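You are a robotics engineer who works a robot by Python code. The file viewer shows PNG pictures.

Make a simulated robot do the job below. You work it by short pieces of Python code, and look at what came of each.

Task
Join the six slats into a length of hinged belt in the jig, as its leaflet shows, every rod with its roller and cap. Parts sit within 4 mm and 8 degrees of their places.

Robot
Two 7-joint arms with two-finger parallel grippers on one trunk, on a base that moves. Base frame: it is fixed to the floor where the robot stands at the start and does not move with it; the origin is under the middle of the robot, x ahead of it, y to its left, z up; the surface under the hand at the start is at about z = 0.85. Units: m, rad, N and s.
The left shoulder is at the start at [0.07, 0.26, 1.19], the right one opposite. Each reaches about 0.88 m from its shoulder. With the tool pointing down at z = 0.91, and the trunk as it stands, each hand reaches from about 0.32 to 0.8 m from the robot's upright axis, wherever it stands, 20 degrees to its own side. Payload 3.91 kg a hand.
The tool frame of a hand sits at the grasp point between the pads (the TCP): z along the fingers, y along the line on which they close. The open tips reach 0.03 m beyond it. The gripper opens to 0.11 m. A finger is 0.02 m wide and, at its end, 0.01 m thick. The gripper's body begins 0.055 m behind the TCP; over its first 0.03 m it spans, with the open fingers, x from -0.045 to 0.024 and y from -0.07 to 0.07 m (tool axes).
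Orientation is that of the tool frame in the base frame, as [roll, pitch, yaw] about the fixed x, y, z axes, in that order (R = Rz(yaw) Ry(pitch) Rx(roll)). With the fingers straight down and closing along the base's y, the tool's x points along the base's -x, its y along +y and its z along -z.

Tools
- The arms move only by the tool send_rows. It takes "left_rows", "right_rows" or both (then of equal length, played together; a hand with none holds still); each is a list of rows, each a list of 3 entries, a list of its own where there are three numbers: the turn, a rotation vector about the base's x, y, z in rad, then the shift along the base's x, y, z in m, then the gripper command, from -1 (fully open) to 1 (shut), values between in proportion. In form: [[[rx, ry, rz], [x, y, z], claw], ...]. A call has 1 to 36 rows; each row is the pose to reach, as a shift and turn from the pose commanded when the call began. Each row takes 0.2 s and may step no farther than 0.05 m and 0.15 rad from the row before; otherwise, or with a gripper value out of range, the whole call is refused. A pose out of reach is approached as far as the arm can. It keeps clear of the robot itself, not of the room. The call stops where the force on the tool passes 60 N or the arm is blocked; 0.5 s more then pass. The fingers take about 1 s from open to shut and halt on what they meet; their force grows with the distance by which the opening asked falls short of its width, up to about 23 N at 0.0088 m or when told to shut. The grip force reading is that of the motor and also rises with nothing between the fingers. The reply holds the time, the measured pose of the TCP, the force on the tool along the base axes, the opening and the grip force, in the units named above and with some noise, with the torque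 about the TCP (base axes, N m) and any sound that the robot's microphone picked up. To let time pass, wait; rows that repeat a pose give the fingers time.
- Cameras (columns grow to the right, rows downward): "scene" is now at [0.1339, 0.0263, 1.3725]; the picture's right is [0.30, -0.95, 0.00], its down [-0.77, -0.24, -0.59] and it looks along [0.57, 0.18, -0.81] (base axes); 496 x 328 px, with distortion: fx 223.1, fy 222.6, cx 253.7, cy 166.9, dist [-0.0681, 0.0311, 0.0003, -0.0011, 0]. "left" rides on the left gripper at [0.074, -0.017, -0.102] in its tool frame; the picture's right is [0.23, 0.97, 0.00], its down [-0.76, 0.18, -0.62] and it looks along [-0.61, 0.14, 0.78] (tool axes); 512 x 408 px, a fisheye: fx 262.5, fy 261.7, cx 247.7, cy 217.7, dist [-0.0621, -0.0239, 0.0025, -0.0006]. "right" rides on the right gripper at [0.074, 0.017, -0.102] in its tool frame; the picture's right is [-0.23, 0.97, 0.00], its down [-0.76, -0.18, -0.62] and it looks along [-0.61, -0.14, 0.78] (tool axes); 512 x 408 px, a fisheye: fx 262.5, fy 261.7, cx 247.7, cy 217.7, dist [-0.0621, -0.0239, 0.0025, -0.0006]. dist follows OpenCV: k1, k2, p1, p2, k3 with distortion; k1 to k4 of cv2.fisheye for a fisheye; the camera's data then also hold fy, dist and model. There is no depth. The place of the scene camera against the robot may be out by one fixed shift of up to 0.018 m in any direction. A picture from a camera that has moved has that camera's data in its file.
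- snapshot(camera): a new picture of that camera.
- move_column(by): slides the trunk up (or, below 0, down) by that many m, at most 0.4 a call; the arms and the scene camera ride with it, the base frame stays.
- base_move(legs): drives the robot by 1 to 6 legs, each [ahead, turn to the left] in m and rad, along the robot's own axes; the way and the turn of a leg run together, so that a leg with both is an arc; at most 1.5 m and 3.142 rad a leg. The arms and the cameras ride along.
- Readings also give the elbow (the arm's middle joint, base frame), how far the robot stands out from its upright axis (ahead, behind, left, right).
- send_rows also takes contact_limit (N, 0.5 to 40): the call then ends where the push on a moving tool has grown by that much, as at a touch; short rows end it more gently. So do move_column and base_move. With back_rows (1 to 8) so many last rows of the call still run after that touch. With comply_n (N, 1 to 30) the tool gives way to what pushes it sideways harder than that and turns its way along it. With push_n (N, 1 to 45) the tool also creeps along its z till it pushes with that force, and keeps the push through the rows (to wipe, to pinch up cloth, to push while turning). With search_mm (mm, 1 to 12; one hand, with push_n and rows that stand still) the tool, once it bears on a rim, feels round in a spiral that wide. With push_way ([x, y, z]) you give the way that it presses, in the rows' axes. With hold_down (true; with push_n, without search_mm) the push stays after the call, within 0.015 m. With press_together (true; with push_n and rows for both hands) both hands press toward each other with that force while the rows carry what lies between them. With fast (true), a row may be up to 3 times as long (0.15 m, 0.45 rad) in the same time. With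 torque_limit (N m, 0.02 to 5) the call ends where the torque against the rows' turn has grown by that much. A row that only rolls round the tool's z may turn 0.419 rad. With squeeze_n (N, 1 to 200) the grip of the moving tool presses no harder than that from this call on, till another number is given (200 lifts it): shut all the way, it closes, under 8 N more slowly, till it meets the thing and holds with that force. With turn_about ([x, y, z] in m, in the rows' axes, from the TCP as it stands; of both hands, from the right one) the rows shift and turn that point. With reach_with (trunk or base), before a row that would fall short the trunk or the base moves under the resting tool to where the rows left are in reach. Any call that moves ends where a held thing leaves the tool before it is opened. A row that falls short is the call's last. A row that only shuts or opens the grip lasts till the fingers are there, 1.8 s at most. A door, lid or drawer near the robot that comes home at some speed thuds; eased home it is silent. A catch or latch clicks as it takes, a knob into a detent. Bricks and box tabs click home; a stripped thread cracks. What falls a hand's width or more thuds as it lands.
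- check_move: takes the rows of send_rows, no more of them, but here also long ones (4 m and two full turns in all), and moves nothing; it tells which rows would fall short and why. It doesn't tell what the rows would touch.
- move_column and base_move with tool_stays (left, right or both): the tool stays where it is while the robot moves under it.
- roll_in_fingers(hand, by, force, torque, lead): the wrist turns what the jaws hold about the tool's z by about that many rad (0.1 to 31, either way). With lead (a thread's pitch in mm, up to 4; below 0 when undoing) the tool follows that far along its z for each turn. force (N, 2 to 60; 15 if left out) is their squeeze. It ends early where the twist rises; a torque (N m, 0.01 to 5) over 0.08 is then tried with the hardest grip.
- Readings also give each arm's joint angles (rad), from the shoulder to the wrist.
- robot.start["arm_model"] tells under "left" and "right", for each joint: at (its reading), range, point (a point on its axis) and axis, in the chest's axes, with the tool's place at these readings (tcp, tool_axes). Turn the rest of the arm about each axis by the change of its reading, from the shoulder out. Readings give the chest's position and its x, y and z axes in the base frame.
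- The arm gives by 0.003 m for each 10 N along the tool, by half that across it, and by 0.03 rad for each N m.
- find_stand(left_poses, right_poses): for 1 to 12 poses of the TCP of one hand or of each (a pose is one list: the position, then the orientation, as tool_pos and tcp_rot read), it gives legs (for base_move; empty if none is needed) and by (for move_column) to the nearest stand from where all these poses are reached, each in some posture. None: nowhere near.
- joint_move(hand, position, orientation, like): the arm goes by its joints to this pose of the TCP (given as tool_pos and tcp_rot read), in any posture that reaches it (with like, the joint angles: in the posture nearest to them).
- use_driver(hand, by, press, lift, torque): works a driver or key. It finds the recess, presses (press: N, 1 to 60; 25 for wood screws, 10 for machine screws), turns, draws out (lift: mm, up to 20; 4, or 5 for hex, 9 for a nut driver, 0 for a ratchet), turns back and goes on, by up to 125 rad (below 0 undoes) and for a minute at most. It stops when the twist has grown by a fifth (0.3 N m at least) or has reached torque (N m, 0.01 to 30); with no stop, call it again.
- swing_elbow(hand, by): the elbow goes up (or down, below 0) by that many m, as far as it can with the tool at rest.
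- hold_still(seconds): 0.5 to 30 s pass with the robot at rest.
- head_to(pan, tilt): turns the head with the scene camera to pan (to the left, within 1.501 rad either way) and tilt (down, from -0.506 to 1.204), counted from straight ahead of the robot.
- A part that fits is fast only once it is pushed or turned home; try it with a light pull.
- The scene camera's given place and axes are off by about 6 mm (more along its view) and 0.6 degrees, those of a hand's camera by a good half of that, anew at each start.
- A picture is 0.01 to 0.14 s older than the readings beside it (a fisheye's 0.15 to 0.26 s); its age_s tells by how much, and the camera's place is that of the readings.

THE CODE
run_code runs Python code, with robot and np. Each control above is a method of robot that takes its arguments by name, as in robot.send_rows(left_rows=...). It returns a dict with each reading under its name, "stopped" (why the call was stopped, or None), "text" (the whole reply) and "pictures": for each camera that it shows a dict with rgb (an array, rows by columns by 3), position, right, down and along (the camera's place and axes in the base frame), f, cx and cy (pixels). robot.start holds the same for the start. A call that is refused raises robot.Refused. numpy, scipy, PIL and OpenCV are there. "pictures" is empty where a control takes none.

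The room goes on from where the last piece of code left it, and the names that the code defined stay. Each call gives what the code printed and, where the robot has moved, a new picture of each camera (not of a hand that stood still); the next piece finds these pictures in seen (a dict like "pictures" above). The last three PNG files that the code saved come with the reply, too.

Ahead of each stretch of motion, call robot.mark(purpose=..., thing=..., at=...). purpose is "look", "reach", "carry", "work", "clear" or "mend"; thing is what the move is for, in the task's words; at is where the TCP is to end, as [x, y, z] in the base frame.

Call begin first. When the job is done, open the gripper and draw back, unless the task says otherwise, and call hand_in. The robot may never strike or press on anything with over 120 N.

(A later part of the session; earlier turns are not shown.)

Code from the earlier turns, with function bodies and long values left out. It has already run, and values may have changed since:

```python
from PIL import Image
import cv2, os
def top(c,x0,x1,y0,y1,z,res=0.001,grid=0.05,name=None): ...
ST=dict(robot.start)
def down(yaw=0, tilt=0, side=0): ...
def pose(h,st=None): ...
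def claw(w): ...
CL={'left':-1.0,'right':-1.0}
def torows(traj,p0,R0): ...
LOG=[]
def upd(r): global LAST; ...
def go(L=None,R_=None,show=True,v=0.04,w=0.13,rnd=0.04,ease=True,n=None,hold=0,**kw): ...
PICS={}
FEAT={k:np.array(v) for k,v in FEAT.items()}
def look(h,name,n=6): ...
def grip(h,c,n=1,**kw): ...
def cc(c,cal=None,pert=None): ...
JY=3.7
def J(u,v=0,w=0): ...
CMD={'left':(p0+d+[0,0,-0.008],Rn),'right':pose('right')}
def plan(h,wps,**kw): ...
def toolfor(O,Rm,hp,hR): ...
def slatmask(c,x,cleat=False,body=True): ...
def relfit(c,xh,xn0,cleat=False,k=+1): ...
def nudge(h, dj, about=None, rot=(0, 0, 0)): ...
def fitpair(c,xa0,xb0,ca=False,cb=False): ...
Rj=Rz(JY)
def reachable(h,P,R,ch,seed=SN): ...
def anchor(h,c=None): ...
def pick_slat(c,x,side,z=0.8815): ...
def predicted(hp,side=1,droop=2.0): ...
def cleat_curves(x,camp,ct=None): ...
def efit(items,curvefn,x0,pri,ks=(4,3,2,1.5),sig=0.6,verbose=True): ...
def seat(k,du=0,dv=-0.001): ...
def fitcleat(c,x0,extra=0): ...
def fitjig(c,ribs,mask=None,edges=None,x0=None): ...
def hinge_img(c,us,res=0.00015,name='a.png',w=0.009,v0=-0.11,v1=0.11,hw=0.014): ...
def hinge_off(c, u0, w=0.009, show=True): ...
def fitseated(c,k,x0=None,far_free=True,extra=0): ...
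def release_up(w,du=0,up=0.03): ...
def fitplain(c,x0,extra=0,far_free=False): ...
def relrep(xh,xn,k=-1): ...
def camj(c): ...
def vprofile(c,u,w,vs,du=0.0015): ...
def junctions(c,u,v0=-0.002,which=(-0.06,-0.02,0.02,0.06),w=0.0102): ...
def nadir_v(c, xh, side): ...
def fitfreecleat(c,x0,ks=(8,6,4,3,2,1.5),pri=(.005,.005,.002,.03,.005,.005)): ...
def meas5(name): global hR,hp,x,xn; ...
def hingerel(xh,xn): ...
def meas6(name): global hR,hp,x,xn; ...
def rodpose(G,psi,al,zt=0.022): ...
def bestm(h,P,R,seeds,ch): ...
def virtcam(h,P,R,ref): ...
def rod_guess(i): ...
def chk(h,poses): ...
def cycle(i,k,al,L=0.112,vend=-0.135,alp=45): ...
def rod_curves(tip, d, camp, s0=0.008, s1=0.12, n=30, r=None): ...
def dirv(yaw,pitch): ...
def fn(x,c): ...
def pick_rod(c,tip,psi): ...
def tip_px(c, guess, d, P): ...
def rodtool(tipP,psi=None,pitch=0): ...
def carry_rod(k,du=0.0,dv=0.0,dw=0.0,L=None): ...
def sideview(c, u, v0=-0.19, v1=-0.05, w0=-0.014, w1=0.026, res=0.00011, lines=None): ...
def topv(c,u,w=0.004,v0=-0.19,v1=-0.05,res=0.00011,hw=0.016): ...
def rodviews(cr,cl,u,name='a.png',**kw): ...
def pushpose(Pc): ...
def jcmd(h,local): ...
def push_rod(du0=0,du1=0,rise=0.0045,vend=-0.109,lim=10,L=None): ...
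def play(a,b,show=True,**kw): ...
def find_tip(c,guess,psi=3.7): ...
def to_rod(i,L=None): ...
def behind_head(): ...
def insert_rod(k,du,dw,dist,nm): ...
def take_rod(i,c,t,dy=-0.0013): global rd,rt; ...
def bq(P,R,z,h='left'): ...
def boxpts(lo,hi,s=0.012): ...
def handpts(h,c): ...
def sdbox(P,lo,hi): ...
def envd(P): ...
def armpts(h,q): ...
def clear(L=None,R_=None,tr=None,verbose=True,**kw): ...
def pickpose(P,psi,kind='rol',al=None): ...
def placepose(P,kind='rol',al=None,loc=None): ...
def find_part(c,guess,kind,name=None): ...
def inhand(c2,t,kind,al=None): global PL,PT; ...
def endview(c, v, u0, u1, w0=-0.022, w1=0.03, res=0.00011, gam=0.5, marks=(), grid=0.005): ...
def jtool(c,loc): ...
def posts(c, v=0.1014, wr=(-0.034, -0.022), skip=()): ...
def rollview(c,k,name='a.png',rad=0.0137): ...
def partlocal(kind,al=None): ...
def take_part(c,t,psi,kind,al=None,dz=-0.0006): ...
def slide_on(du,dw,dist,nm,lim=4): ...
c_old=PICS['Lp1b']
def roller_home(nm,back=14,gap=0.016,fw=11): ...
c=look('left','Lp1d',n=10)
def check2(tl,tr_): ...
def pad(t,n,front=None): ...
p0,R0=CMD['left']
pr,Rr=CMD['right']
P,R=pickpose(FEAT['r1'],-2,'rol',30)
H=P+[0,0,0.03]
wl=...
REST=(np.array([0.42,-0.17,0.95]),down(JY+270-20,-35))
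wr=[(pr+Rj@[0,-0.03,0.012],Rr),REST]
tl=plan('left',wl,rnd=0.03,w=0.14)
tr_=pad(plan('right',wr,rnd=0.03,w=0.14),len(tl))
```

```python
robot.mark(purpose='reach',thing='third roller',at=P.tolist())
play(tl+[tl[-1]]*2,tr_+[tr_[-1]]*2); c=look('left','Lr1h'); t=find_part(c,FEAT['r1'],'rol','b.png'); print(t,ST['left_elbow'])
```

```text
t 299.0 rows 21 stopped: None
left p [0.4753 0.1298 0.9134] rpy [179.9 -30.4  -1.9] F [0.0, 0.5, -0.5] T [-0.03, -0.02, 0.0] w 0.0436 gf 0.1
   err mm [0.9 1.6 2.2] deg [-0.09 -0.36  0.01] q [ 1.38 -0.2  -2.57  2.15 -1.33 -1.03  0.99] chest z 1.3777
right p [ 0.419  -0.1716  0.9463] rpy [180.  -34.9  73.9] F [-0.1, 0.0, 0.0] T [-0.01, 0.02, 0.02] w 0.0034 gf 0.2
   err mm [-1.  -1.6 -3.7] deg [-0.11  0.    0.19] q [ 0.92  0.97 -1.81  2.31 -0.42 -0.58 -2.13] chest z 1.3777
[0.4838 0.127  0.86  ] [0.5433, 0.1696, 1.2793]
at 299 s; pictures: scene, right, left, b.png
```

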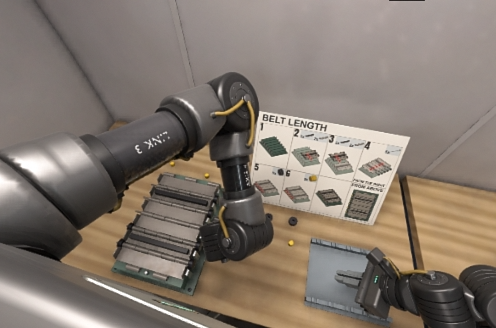

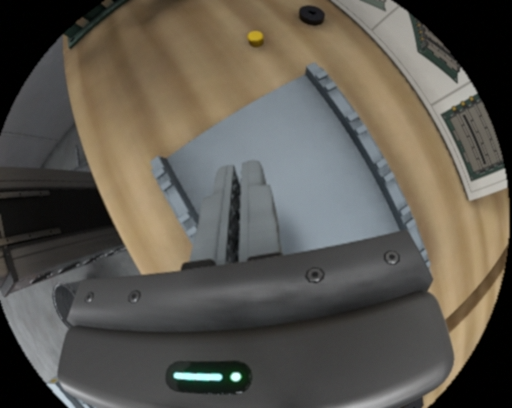

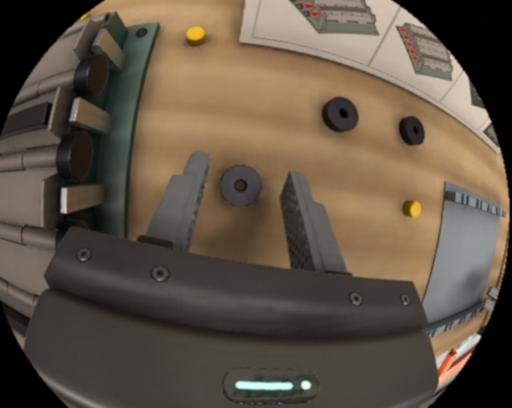

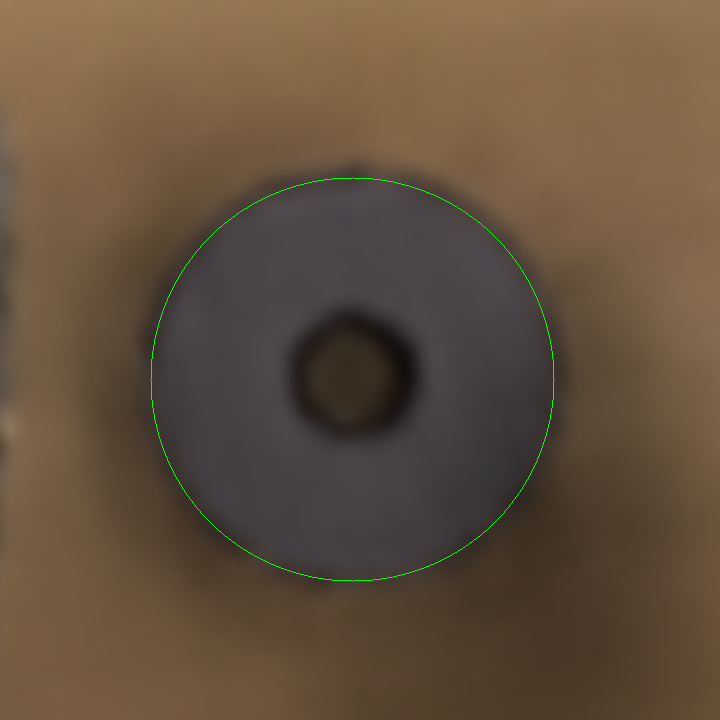

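```python
top(cc(c),0.53,0.67,0.09,0.26,0.851,res=0.0002,grid=0.01,name='c.png')
take_part(c,t,-2,'rol',30); c2=look('left','Lr1g'); inhand(c2,t,'rol',30)
def carry_right(k,al,nm,yaw0,vf=0.129,du=0.0015,dw=0.005,R_=None,run=True):
    Pp,Rp=placepose(J(0.025+0.05*k+du,vf,dw),al=al,loc=PL); p,R=CMD['left']
    wl=[(p+[0,0,0.075],R),(J(0.5*(0.025+0.05*k)+0.085,-0.06,0.095),down(0.65*yaw0+0.35*273.7,-12)),(J(0.025+0.05*k,0.13,0.085),down(260,32)),(Pp+Rj@[0,0.028,0.018],Rp),(Pp,Rp)]
    tl=plan('left',wl,rnd=0.025,w=0.14); tr_=None
    if R_:
        tr_=plan('right',R_,rnd=0.02,v=0.03); tr_=pad(tr_,len(tl),(*CMD['right'],CL['right']))
    clear(tr=(tl,tr_))
    if check2(tl,tr_) and run:
        robot.mark(purpose='carry',thing=nm,at=Pp.tolist())
        play(tl+[tl[-1]]*3,tr_ and tr_+[tr_[-1]]*3); return True
carry_right(2,30,'third roller, to the middle rod',178,run=False)
```

```text
t 300.3 rows 5 stopped: None
left p [0.4713 0.1279 0.8813] rpy [-180.   -30.4   -1.9] F [-0.3, 0.8, -0.1] T [0.0, -0.01, -0.02] w 0.0372 gf 0.0
   err mm [ 0.4 -0.4  0.7] deg [ 0.02 -0.37  0.07] q [ 1.31 -0.17 -2.57  2.06 -1.28 -1.07  0.88] chest z 1.373
t 300.9 stopped None
left p [0.4714 0.1277 0.8813] rpy [-180.   -30.4   -1.9] F [0.0, -0.8, 0.9] T [0.0, -0.04, 0.03] w 0.027 gf 22.9
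part face in tool [-6.3  1.4 34.2]
21 rows; tight: left ik -3@1, left finger-table 14@0, left finger-jig 5@20, left body-jig 14@0, left cam-table 25@20
  left q end [ 0.61  1.3  -1.48  1.26 -0.66  1.07  0.03] min margin [1.37 0.18 0.04 0.06 0.04 0.91 1.8 ] max step 0.22
every row is in reach
at 301 s; pictures: scene, left, c.png
```

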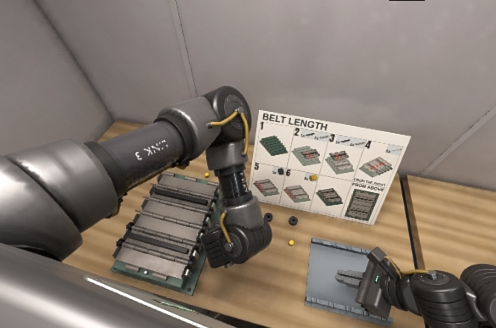

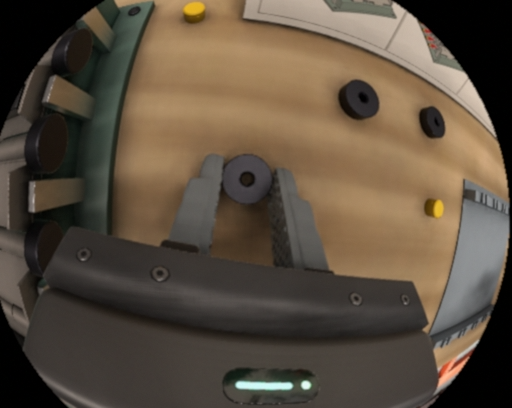

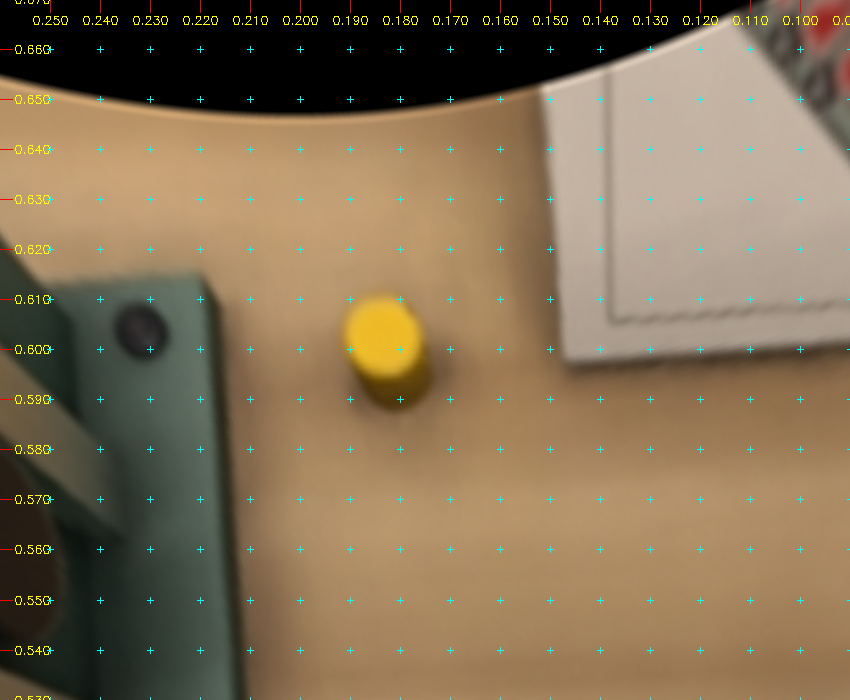

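```python
carry_right(2,30,'third roller, to the middle rod',178); c=look('left','Lp2a',n=10); rollview(c,2)
```

```text
21 rows; tight: left ik -3@1, left finger-table 14@0, left finger-jig 5@20, left body-jig 14@0, left cam-table 25@20
  left q end [ 0.61  1.3  -1.48  1.26 -0.66  1.07  0.03] min margin [1.37 0.18 0.04 0.06 0.04 0.91 1.8 ] max step 0.22
every row is in reach
t 305.8 rows 24 stopped: None
left p [0.4178 0.4941 0.9185] rpy [-179.6   59.7   94.1] F [-0.6, 0.0, -0.4] T [0.04, -0.01, -0.02] w 0.0268 gf 22.8
   err mm [-3.7 -0.9  1. ] deg [0.28 0.21 0.05] q [ 0.93  1.31 -2.04  1.32 -0.18  1.09  0.35] chest z 1.3767
posts [0 1 2 3 4 5] width [14.1 14.2 14.4 14.4 14.2 14.3] resid [ 0.2 -0.  -0.1 -0.3 -0.   0.2] u0 2.9 v 102.6
part back [124.8 139.4   5.7] face [124.8 128.4   5.7] cam [109.  281.5   7.9] rod u 127.9  du 3.1  face to posts 25.8
at 306 s; pictures: scene, left, a.png
```

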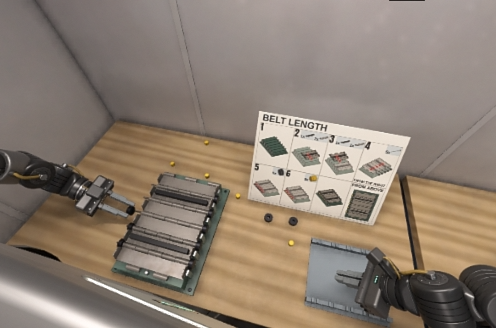

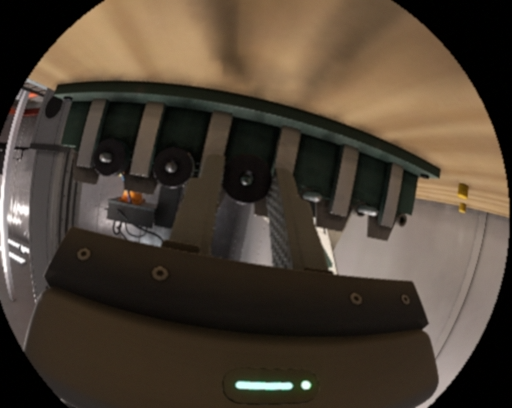

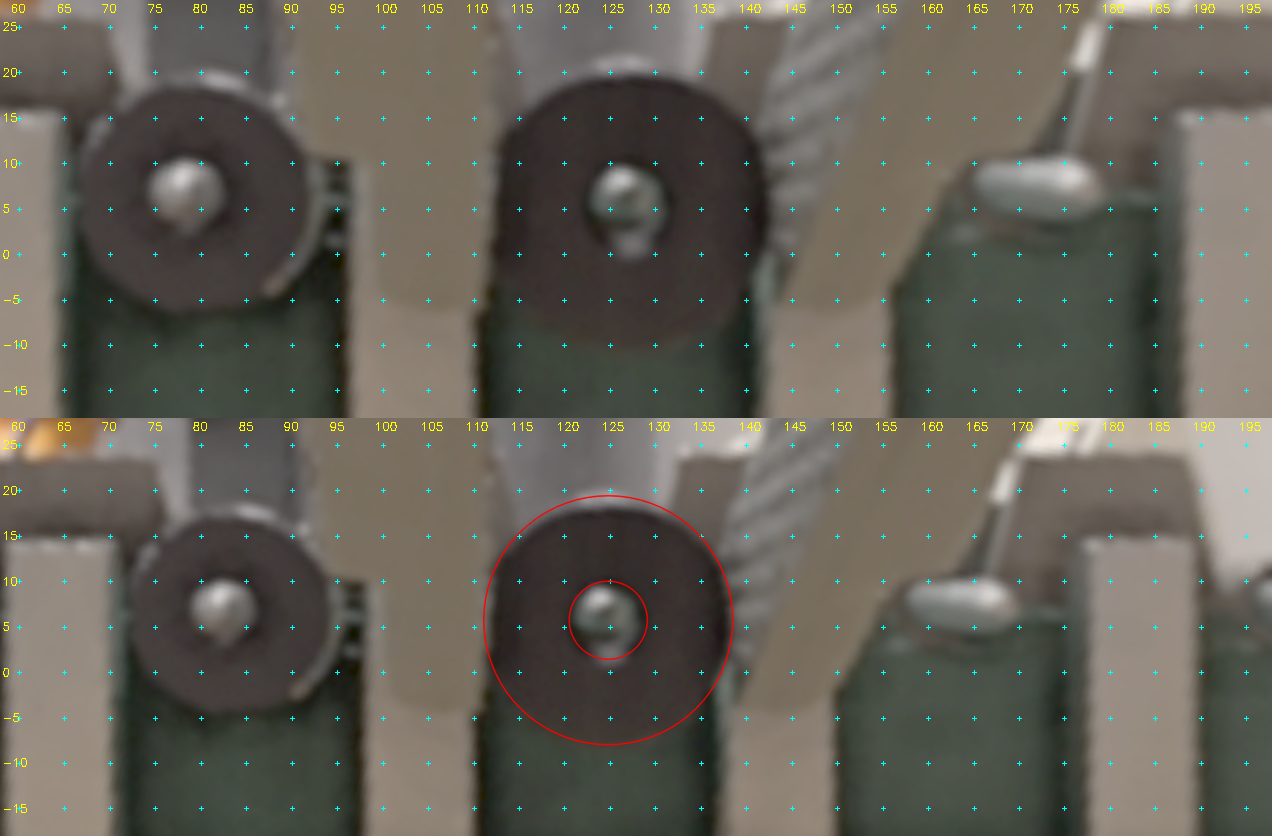

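```python
P,R=nudge('left',(2.5,-4,1.6)); go(L=[(P,R)],v=0.005,hold=2); c=look('left','Lp2b',n=10); rollview(c,2)
```

```text
t 306.9 rows 5 stopped: None
left p [0.4245 0.4921 0.9192] rpy [-179.6   59.7   94.1] F [0.4, 0.0, -0.2] T [0.01, -0.01, 0.01] w 0.0268 gf 22.9
   err mm [0.2 0.9 0.1] deg [0.28 0.21 0.05] q [ 0.94  1.31 -2.04  1.32 -0.19  1.08  0.35] chest z 1.3767
posts [0 1 2 3 4 5] width [14.2 14.2 14.5 14.4 14.1 14.3] resid [ 0.2 -0.1 -0.1 -0.2 -0.   0.2] u0 2.3 v 102.7
part back [129.1 136.6   8.3] face [129.1 125.6   8.3] cam [113.4 278.7  10.4] rod u 127.3  du -1.8  face to posts 22.8
at 307 s; pictures: scene, left, a.png
```

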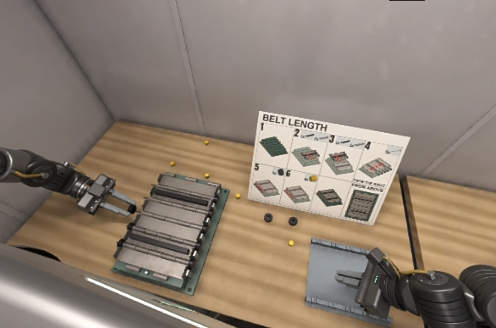

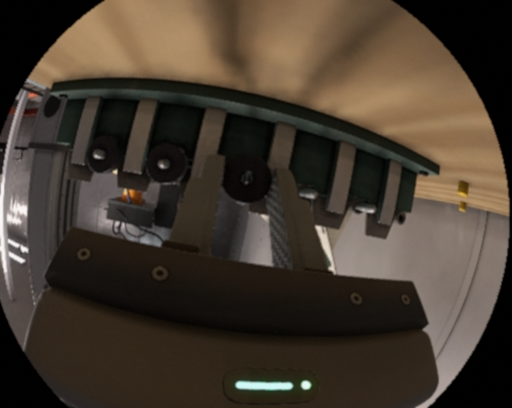

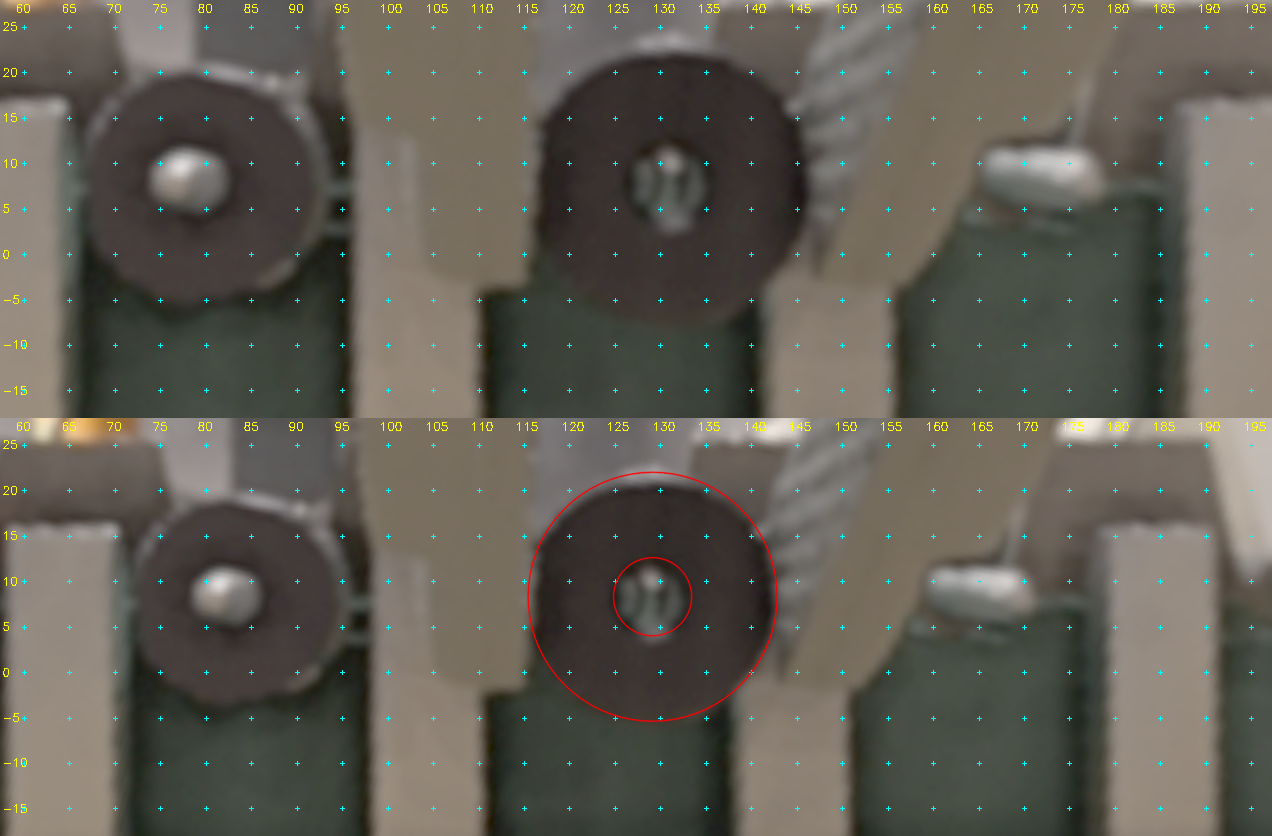

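```python
P,R=nudge('left',(-2.0,-1.5,0.2)); go(L=[(P,R)],v=0.005,hold=2); c=look('left','Lp2c',n=10); rollview(c,2)
```

```text
t 308.0 rows 5 stopped: None
left p [0.4221 0.4891 0.9193] rpy [-179.5   59.6   94.1] F [-0.4, 0.7, -1.1] T [-0.03, 0.0, 0.0] w 0.0268 gf 23.0
   err mm [-0.3 -0.5  0. ] deg [0.34 0.27 0.01] q [ 0.94  1.31 -2.04  1.33 -0.18  1.08  0.35] chest z 1.3767
posts [0 1 2 3 4 5] width [14.3 14.3 14.4 14.4 14.2 14.4] resid [ 0.2 -0.1 -0.1 -0.2 -0.   0.1] u0 1.9 v 103.1
part back [126.9 135.9   6. ] face [126.9 124.9   5.9] cam [111.3 278.1   8.2] rod u 126.9  du 0.0  face to posts 21.7
at 308 s; pictures: scene, a.png
```

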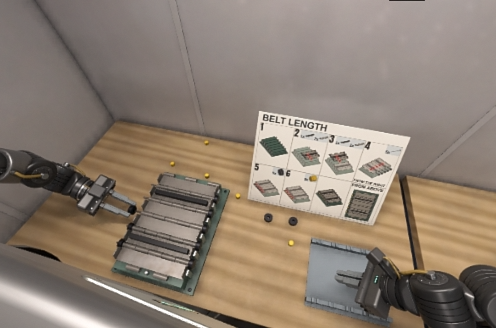

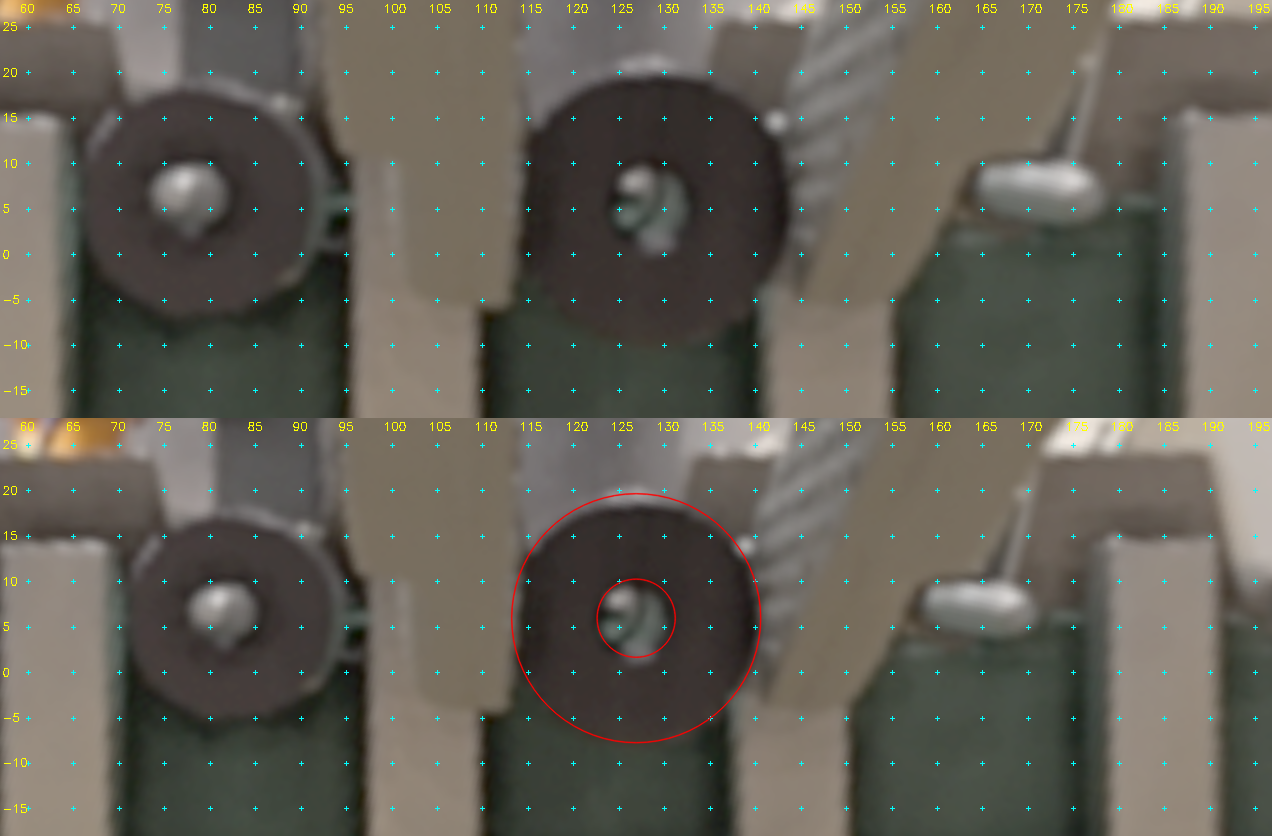

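```python
slide_on(-0.3,0.8,26,'third roller'); c=look('left','Lp2d',n=10); rollview(c,2)
```

```text
t 309.9 rows 6 stopped: stopped in row 6 (left hand): the force on the tool changed by as much as was asked; the commanded pose now li
left p [0.4242 0.4691 0.9205] rpy [-179.5   59.7   94.3] F [-0.3, 0.2, 0.2] T [0.05, 0.01, 0.02] w 0.0268 gf 22.9
   err mm [0.4 5.5 0.4] deg [0.28 0.27 0.13] q [ 0.94  1.32 -2.02  1.4  -0.19  1.01  0.36] chest z 1.3776
stopped in row 6 (left hand): the force on the tool changed by as much as was asked; the commanded pose now lies on the row's line, as far along as the tool got
posts [0 1 2 3 4 5] width [14.2 14.  14.3 14.1 14.1 14.3] resid [ 0.2 -0.1 -0.2 -0.2 -0.   0.2] u0 1.6 v 102.0
part back [126.8 113.    6.8] face [126.8 102.    6.8] cam [111.1 255.2   9.2] rod u 126.6  du -0.2  face to posts 0.1
at 310 s; pictures: scene, left, a.png
```

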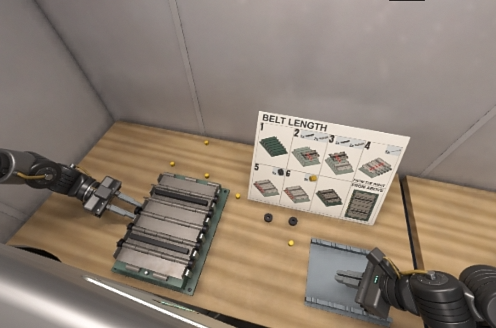

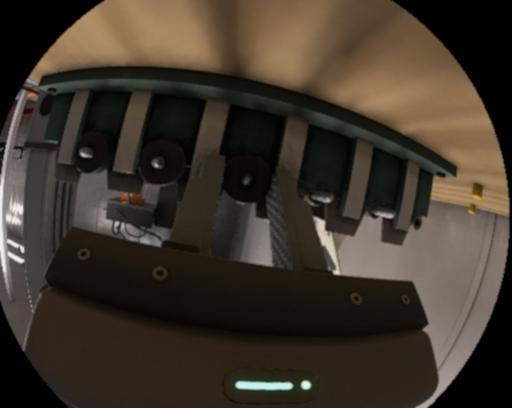

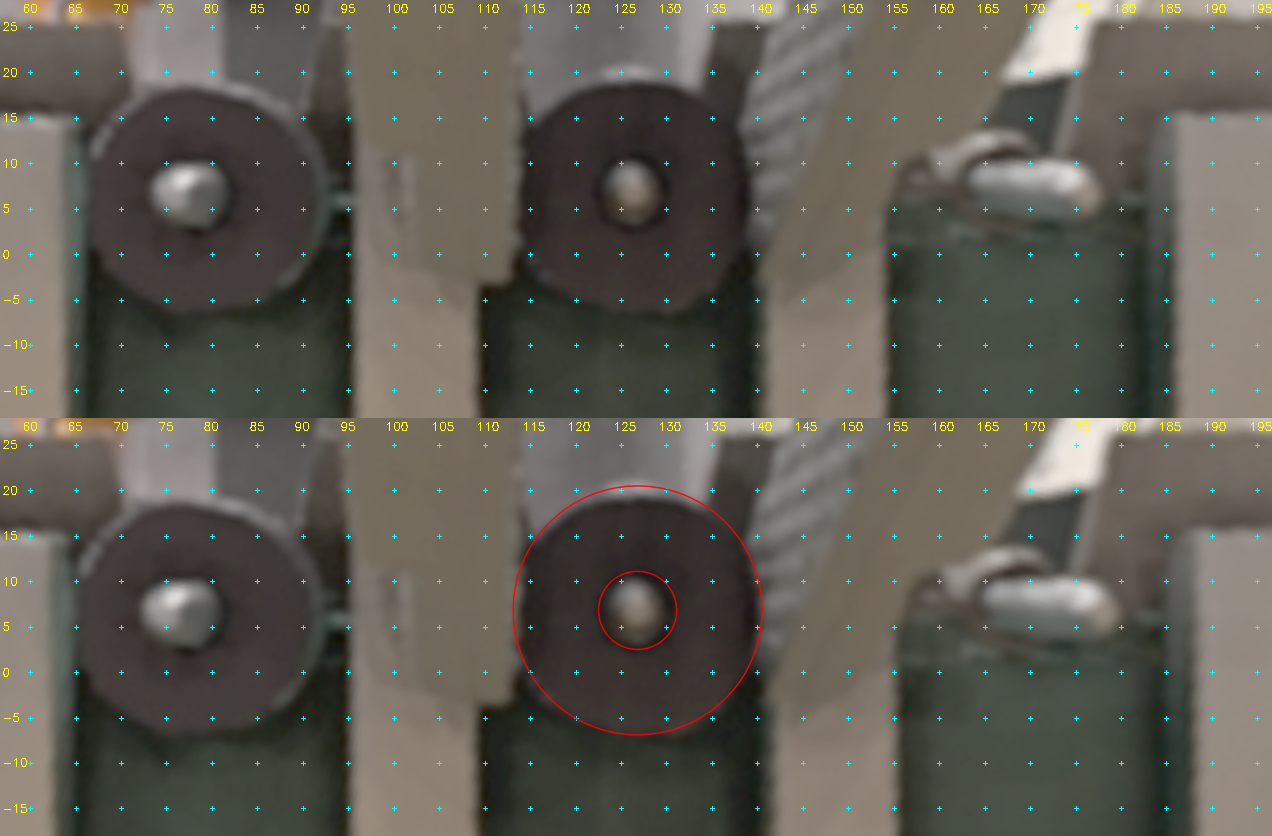

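```python
ok=roller_home('third roller',back=14,fw=12); c=look('left','Lp2e',n=10); rollview(c,2)
def reach_right(n,psi,nm,k,al=30,R_=None,run=True):
    kind='rol' if n[0]=='r' else 'cap'; w=0.044 if kind=='rol' else 0.032
    anchor('left'); p0,R0=CMD['left']; P,R=pickpose(FEAT[n],psi,kind,al); H=P+[0,0,0.03]; y1=psi+180; u=0.025+0.05*k
    wl=[(p0+Rj@[0,0.028,0.012],R0),(J(u+0.01,0.14,0.105),down(258,22),claw(0.03)),(J(0.5*u+0.10,-0.09,0.10),down(0.7*y1+0.3*273.7,-16),claw(w)),(H+[-0.005,0.0,0.04],R,claw(w)),(H,R,claw(w))]
    tl=plan('left',wl,rnd=0.03,w=0.14); tr_=R_ and pad(plan('right',R_,rnd=0.03,w=0.14),len(tl))
    out=clear(tr=(tl,tr_))
    if check2(tl+[(P,R,0)],tr_ and tr_+[tr_[-1]]) and run:
        robot.mark(purpose='reach',thing=nm,at=P.tolist())
        play(tl+[tl[-1]]*2,tr_ and tr_+[tr_[-1]]*2); c=look('left','L'+n+'h'); t=find_part(c,FEAT[n],kind,'b.png'); print(t); return c,t
if ok: reach_right('r2',-15,'fourth roller',2,run=False)
```

```text
t 315.1 stopped None
left p [0.4239 0.4691 0.9206] rpy [-179.5   59.6   94.3] F [-2.4, -0.4, -2.9] T [0.07, 0.03, 0.01] w 0.0279 gf 0.0
not open
posts [0 1 2 3 4 5] width [14.2 14.1 14.3 14.1 14.1 14.3] resid [ 0.2 -0.1 -0.1 -0.2 -0.   0.2] u0 1.6 v 101.9
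part back [126.4 113.1   7. ] face [126.4 102.1   6.9] cam [110.9 255.3   9.4] rod u 126.6  du 0.2  face to posts 0.2
at 319 s; pictures: scene, a.png
```

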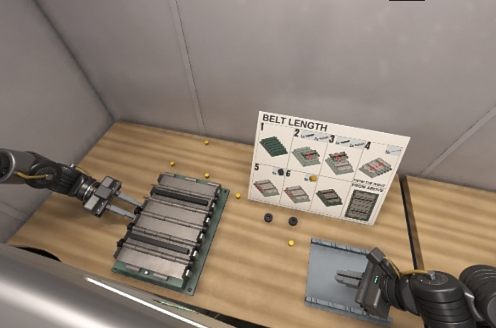

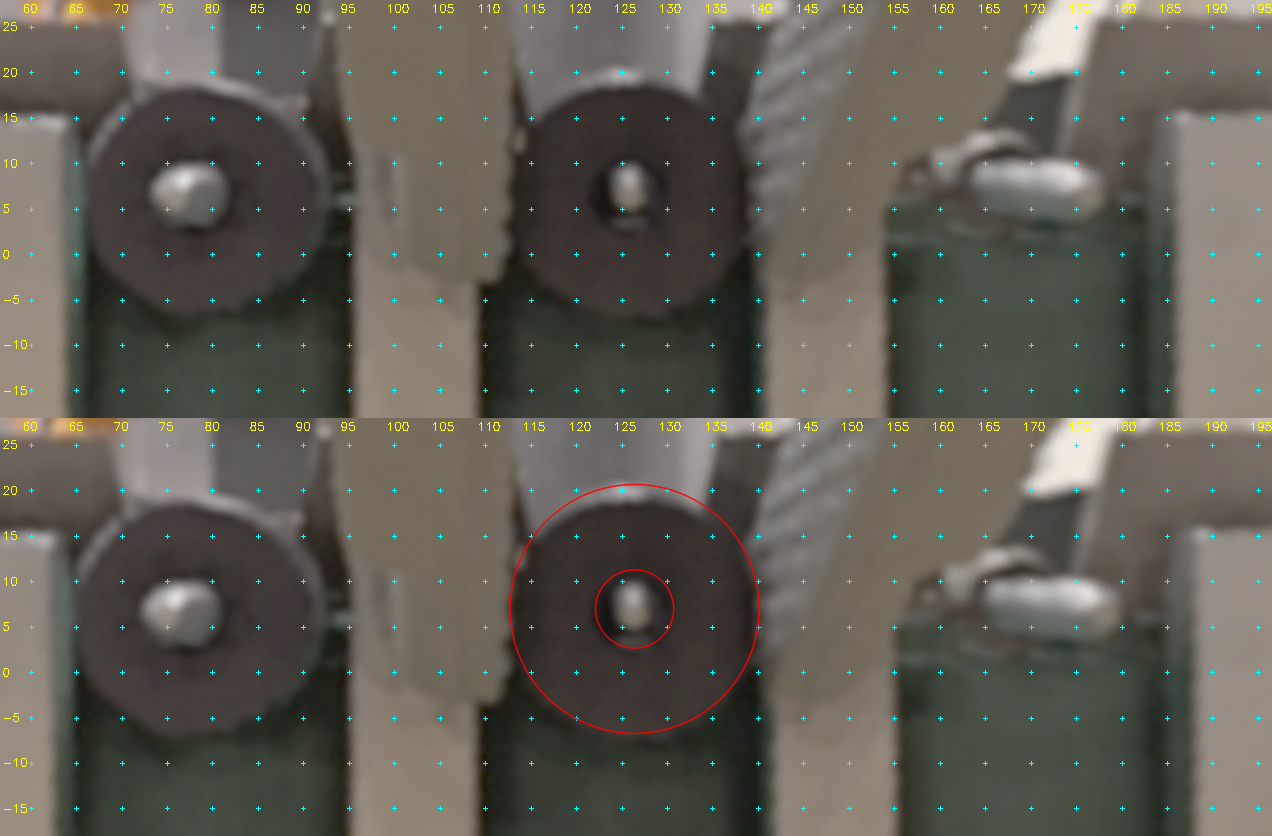

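```python
p,R=CMD['left']; pb=p+Rj@[0,0.0025,0]
play([(pb,R,claw(0.036)),(pb,R,claw(0.036)),(pb,R,claw(0.037))],None)
```

```text
t 326.3 rows 3 stopped: None
left p [0.4239 0.4691 0.9207] rpy [-179.5   59.5   94.2] F [-3.0, -4.1, -3.6] T [0.08, -0.04, 0.01] w 0.0279 gf 0.0
   err mm [-0.1 -2.5  0.2] deg [0.51 0.31 0.02] q [ 0.94  1.32 -2.02  1.4  -0.2   1.01  0.36] chest z 1.3776
at 327 s; pictures: scene
```

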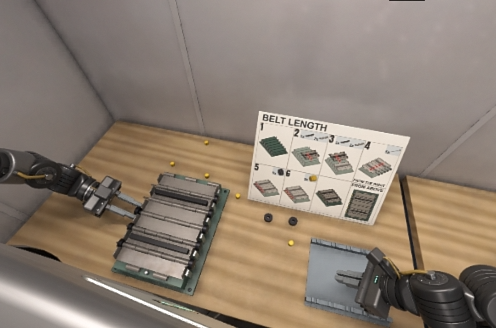

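```python
robot.mark(purpose='mend',thing='fingertips, caught between the posts',at=(pb+Rj@[0,0.0005,0]).tolist())
grip('left',claw(0.022))
play([(pb+Rj@[0,0.001,0],R,claw(0.022))]*2,None)
if pose('left')[0][1]>0.4708: grip('left',claw(0.036))
```

```text
t 327.8 stopped None
left p [0.4244 0.4714 0.9201] rpy [-179.5   59.5   94.2] F [-0.8, -1.0, -0.6] T [-0.03, 0.03, -0.02] w 0.0273 gf 13.8
t 328.2 rows 2 stopped: None
left p [0.423  0.4733 0.9196] rpy [-179.3   59.5   94.2] F [0.0, 0.9, -0.8] T [0.04, 0.02, -0.01] w 0.0272 gf 14.0
   err mm [-1.   0.7 -0.9] deg [ 0.5   0.4  -0.13] q [ 0.94  1.32 -2.02  1.4  -0.2   1.02  0.36] chest z 1.3776
t 329.0 stopped None
left p [0.4233 0.4734 0.9193] rpy [-179.4   59.6   94.3] F [0.2, 0.2, -0.5] T [0.03, 0.0, 0.03] w 0.0361 gf 0.0
at 329 s; pictures: scene, left
```

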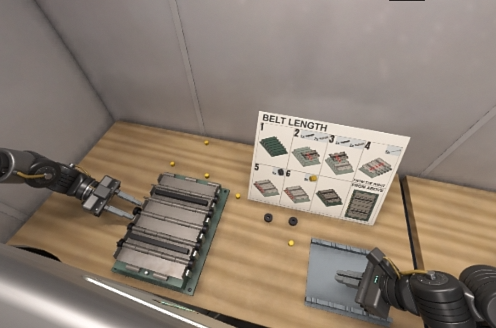

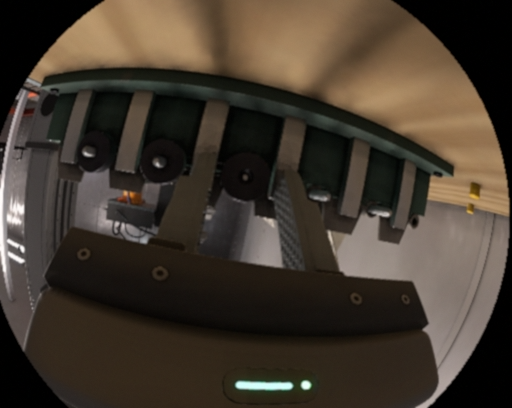

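```python
def roller_home(nm,back=14,gap=0.016,fw=11,opened=False):
    anchor('left'); p,R=CMD['left']; c1,c2_=claw(0.036),claw(gap); pb=p+Rj@[0,back/1000,0]
    robot.mark(purpose='work',thing=nm+', pushed home',at=(pb-Rj@[0,(fw-2)/1000,0]).tolist())
    if not opened: grip('left',c1)
    if ST['left_grip_width']<0.031: print('not open'); return False
    play([((p+pb)/2,R,c1),(pb,R,c1),(pb,R,c1),(pb,R,c2_)],None)
    if ST['left_grip_width']>gap+0.003: print('not behind'); return False
    go(L=[(pb-Rj@[0,fw/1000,0],R)],v=0.004,contact_limit=3,ease=False); print(LAST['stopped']); return True
ok=roller_home('third roller',back=13.5,fw=15.5,opened=True); c=look('left','Lp2e',n=10); rollview(c,2)
if ok: reach_right('r2',-15,'fourth roller',2,run=False)
```

```text
t 330.5 rows 4 stopped: None
left p [0.4241 0.4859 0.9206] rpy [-179.4   59.6   94.3] F [0.0, 0.3, 0.9] T [-0.03, 0.0, 0.0] w 0.0161 gf 0.1
   err mm [ 1.7 -1.   1.3] deg [0.33 0.33 0.03] q [ 0.94  1.31 -2.02  1.35 -0.21  1.06  0.34] chest z 1.3776
t 332.0 rows 4 stopped: stopped in row 4 (left hand): the force on the tool changed by as much as was asked; the commanded pose now li
left p [0.4245 0.4718 0.92  ] rpy [-179.3   59.6   94.4] F [1.5, 0.3, -0.2] T [-0.01, 0.03, -0.03] w 0.0161 gf 0.1
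   err mm [1.1 0.4 0.7] deg [0.33 0.39 0.04] q [ 0.93  1.32 -2.01  1.39 -0.21  1.02  0.35] chest z 1.3776
stopped in row 4 (left hand): the force on the tool changed by as much as was asked; the commanded pose now lies on the row's line, as far along as the tool got
posts [0 1 2 3 4 5] width [14.1 14.  14.3 14.  14.1 14.3] resid [ 0.2 -0.1 -0.1 -0.2 -0.   0.2] u0 2.4 v 101.4
part back [127.9 117.1   7.5] face [127.9 106.1   7.4] cam [112.4 259.2   9.8] rod u 127.4  du -0.5  face to posts 4.7
23 rows; tight: left finger-jig -5@0
  left q end [ 1.19  0.19 -1.99  1.92 -1.1  -1.03 -0.21] min margin [1.4  0.5  0.29 0.08 0.17 0.96 2.26] max step 0.25
every row is in reach
at 332 s; pictures: scene, left, a.png
```

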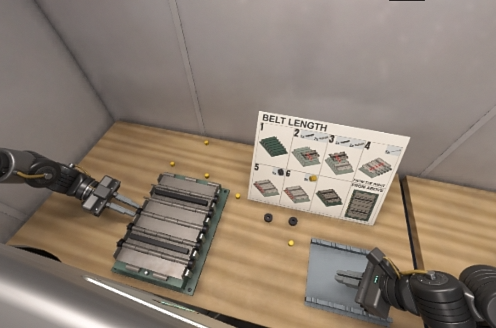

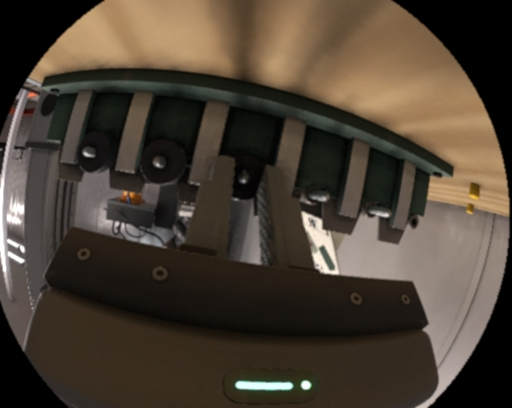

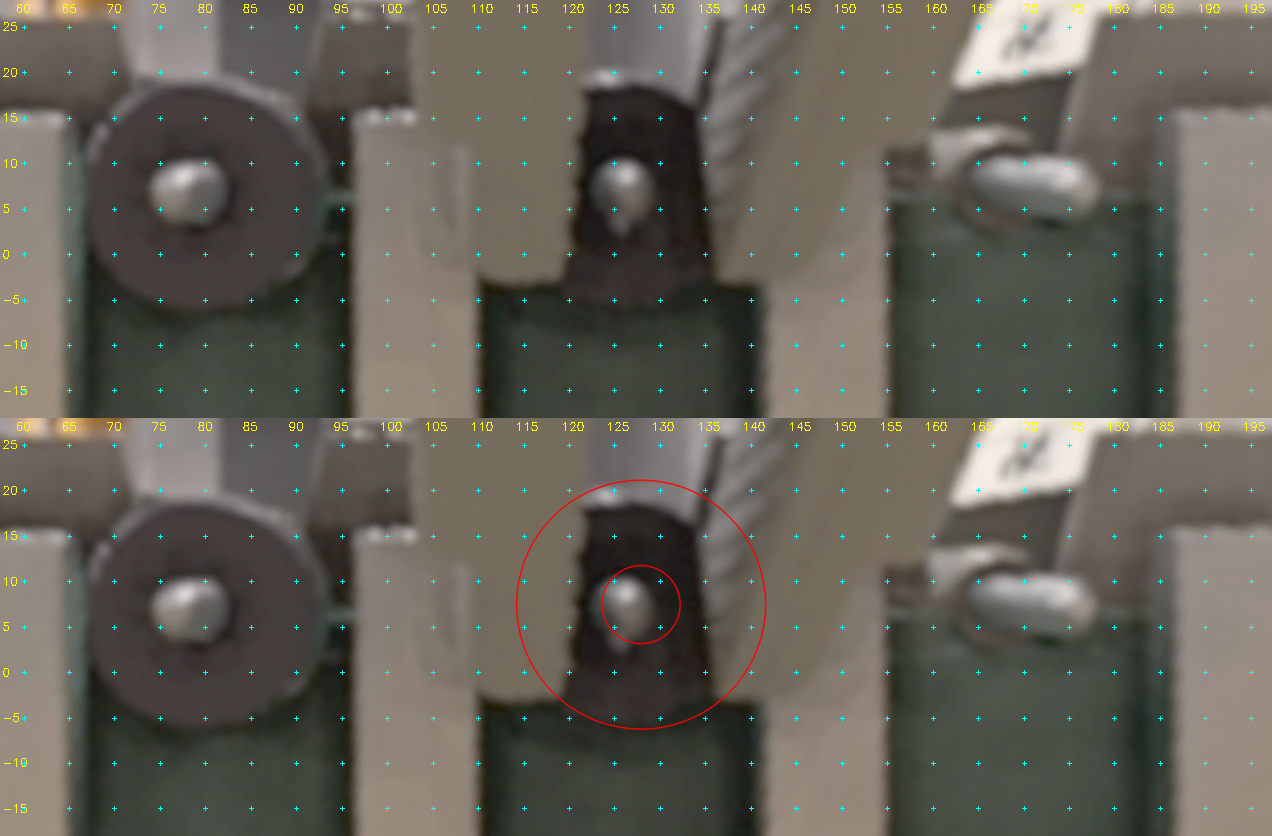

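```python
c,t=reach_right('r2',-15,'fourth roller',2)
```

```text
23 rows; tight: left finger-jig -5@0
  left q end [ 1.19  0.19 -1.99  1.92 -1.1  -1.03 -0.21] min margin [1.4  0.5  0.29 0.08 0.17 0.96 2.26] max step 0.25
every row is in reach
t 337.1 rows 25 stopped: None
left p [0.5444 0.0663 0.9103] rpy [-179.9  -30.3  -15.1] F [-0.9, -0.1, 0.3] T [-0.03, 0.02, 0.0] w 0.0442 gf 0.0
   err mm [ 1.3  2.4 -0.9] deg [-0.   -0.32 -0.02] q [ 1.33  0.11 -2.2   1.93 -0.98 -0.98 -0.09] chest z 1.3757
[0.5515 0.0606 0.86  ]
at 337 s; pictures: scene, left, b.png
```

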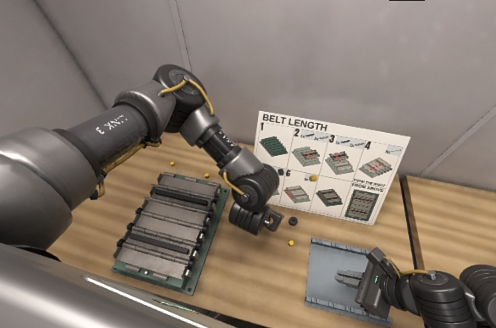

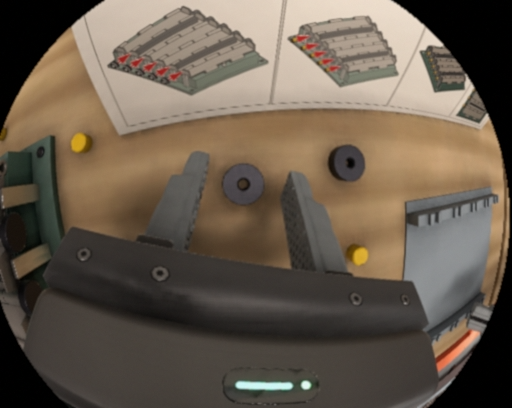

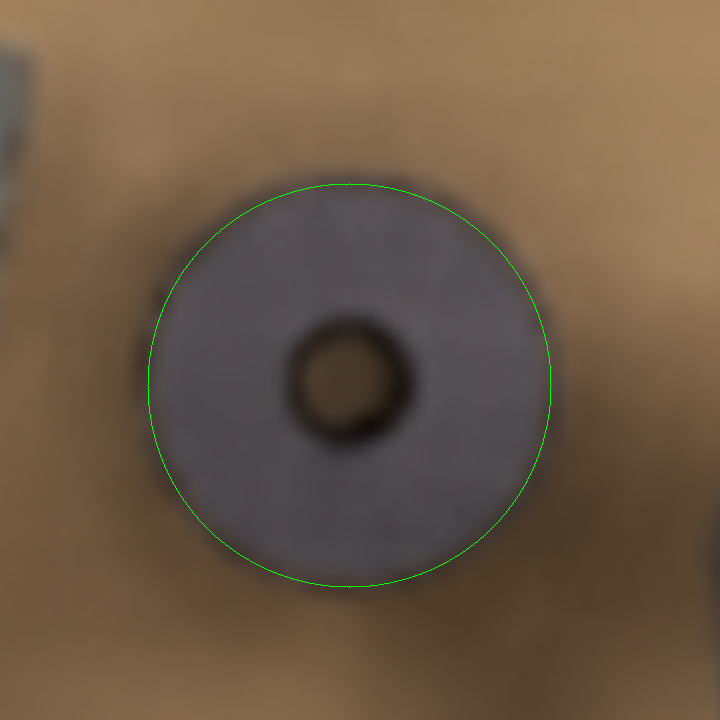

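```python
take_part(c,t,-15,'rol',30,dz=0.0008); c2=look('left','Lr2g'); inhand(c2,t,'rol',30)
if 0.0255<ST['left_grip_width']<0.028:
    if carry_right(3,30,'fourth roller, to the fourth rod',165,du=0.0025,dw=0.0062): c=look('left','Lp3a',n=10); rollview(c,3)
```

```text
t 338.5 rows 4 stopped: None
left p [0.5394 0.0652 0.8822] rpy [-179.9  -30.1  -15.1] F [-0.2, 0.3, 0.4] T [-0.03, -0.02, -0.02] w 0.0381 gf 0.0
   err mm [-1.   2.1  0.2] deg [ 0.06 -0.1  -0.02] q [ 1.25  0.13 -2.21  1.87 -0.87 -1.01 -0.23] chest z 1.3761
t 339.3 stopped None
left p [0.5395 0.0653 0.8819] rpy [-179.9  -30.1  -15.1] F [1.0, 0.5, 0.2] T [0.05, -0.03, -0.03] w 0.0271 gf 22.7
part face in tool [-5.5  1.3 35.3]
23 rows; tight: left finger-table 15@0, left finger-jig 6@22, left cam-table 28@22
  left q end [ 0.78  1.18 -1.57  1.06 -0.83  1.13 -0.05] min margin [1.4  0.54 0.36 0.15 0.17 0.84 2.44] max step 0.25
every row is in reach
t 344.6 rows 26 stopped: None
left p [0.4705 0.4987 0.9225] rpy [180.   59.6  93.6] F [-0.5, -0.1, -0.7] T [0.01, 0.0, -0.03] w 0.0271 gf 23.0
   err mm [-1.9 -0.2  2.6] deg [ 0.36  0.01 -0.11] q [ 0.96  1.24 -1.94  1.19 -0.35  1.15  0.3 ] chest z 1.3732
posts [0 1 2 3 4 5] width [14.5 14.3 14.2 14.4 14.4 14.2] resid [ 0.2 -0.  -0.2 -0.1 -0.1  0.2] u0 3.1 v 102.8
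part back [177.1 140.5   7.8] face [177.  129.5   7.7] cam [161.9 283.3  11. ] rod u 178.1  du 1.1  face to posts 26.7
at 345 s; pictures: scene, left, a.png
```

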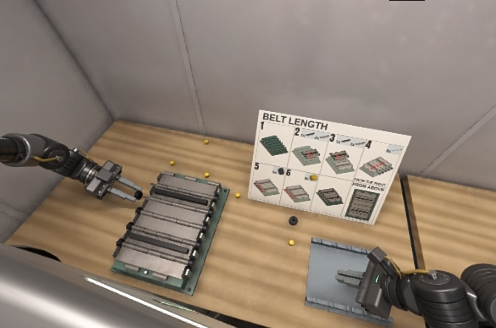

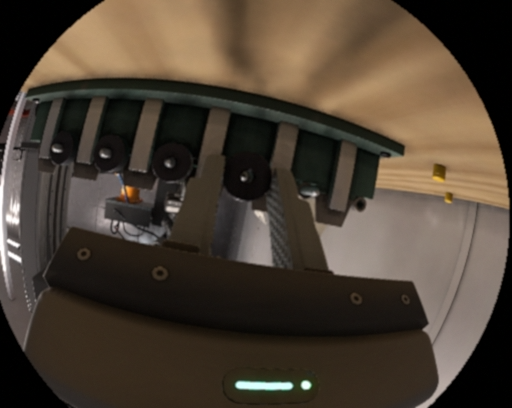

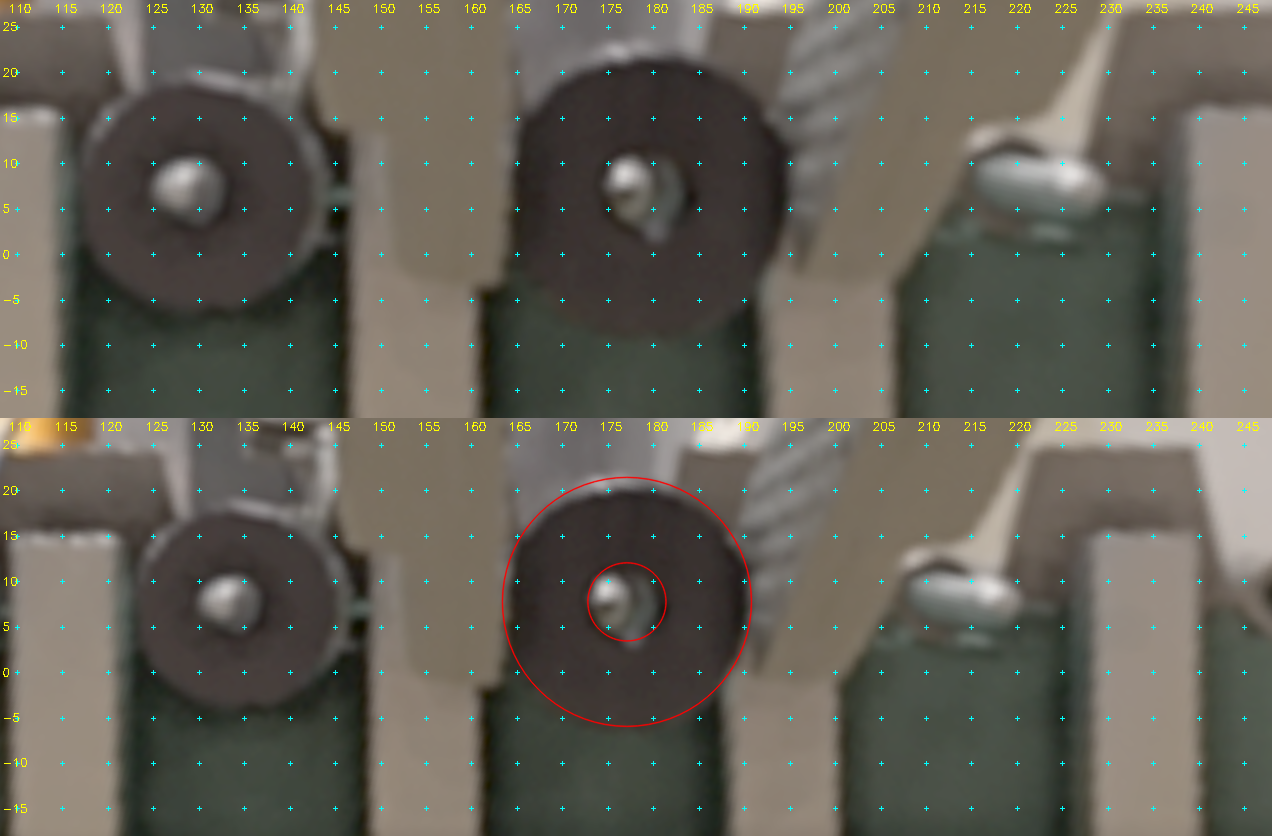

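```python
slide_on(-0.3,0.4,24.5,'fourth roller',lim=3); c=look('left','Lp3b',n=10); rollview(c,3)
```

```text
t 346.1 rows 5 stopped: None
left p [0.4724 0.4758 0.9209] rpy [-180.    59.6   93.6] F [0.3, 0.4, 1.4] T [-0.02, 0.0, -0.03] w 0.0271 gf 22.6
   err mm [-1.3  1.4  0.6] deg [ 0.41  0.04 -0.11] q [ 0.95  1.24 -1.91  1.27 -0.35  1.07  0.33] chest z 1.3732
None
posts [0 1 2 3 4 5] width [14.6 14.3 14.1 14.3 14.2 14.1] resid [ 0.2 -0.  -0.2 -0.1 -0.   0.2] u0 2.0 v 101.8
part back [176.1 116.1   6.3] face [176.  105.1   6.2] cam [161.1 258.9   9.7] rod u 177.0  du 1.0  face to posts 3.3
at 346 s; pictures: scene, left, a.png
```

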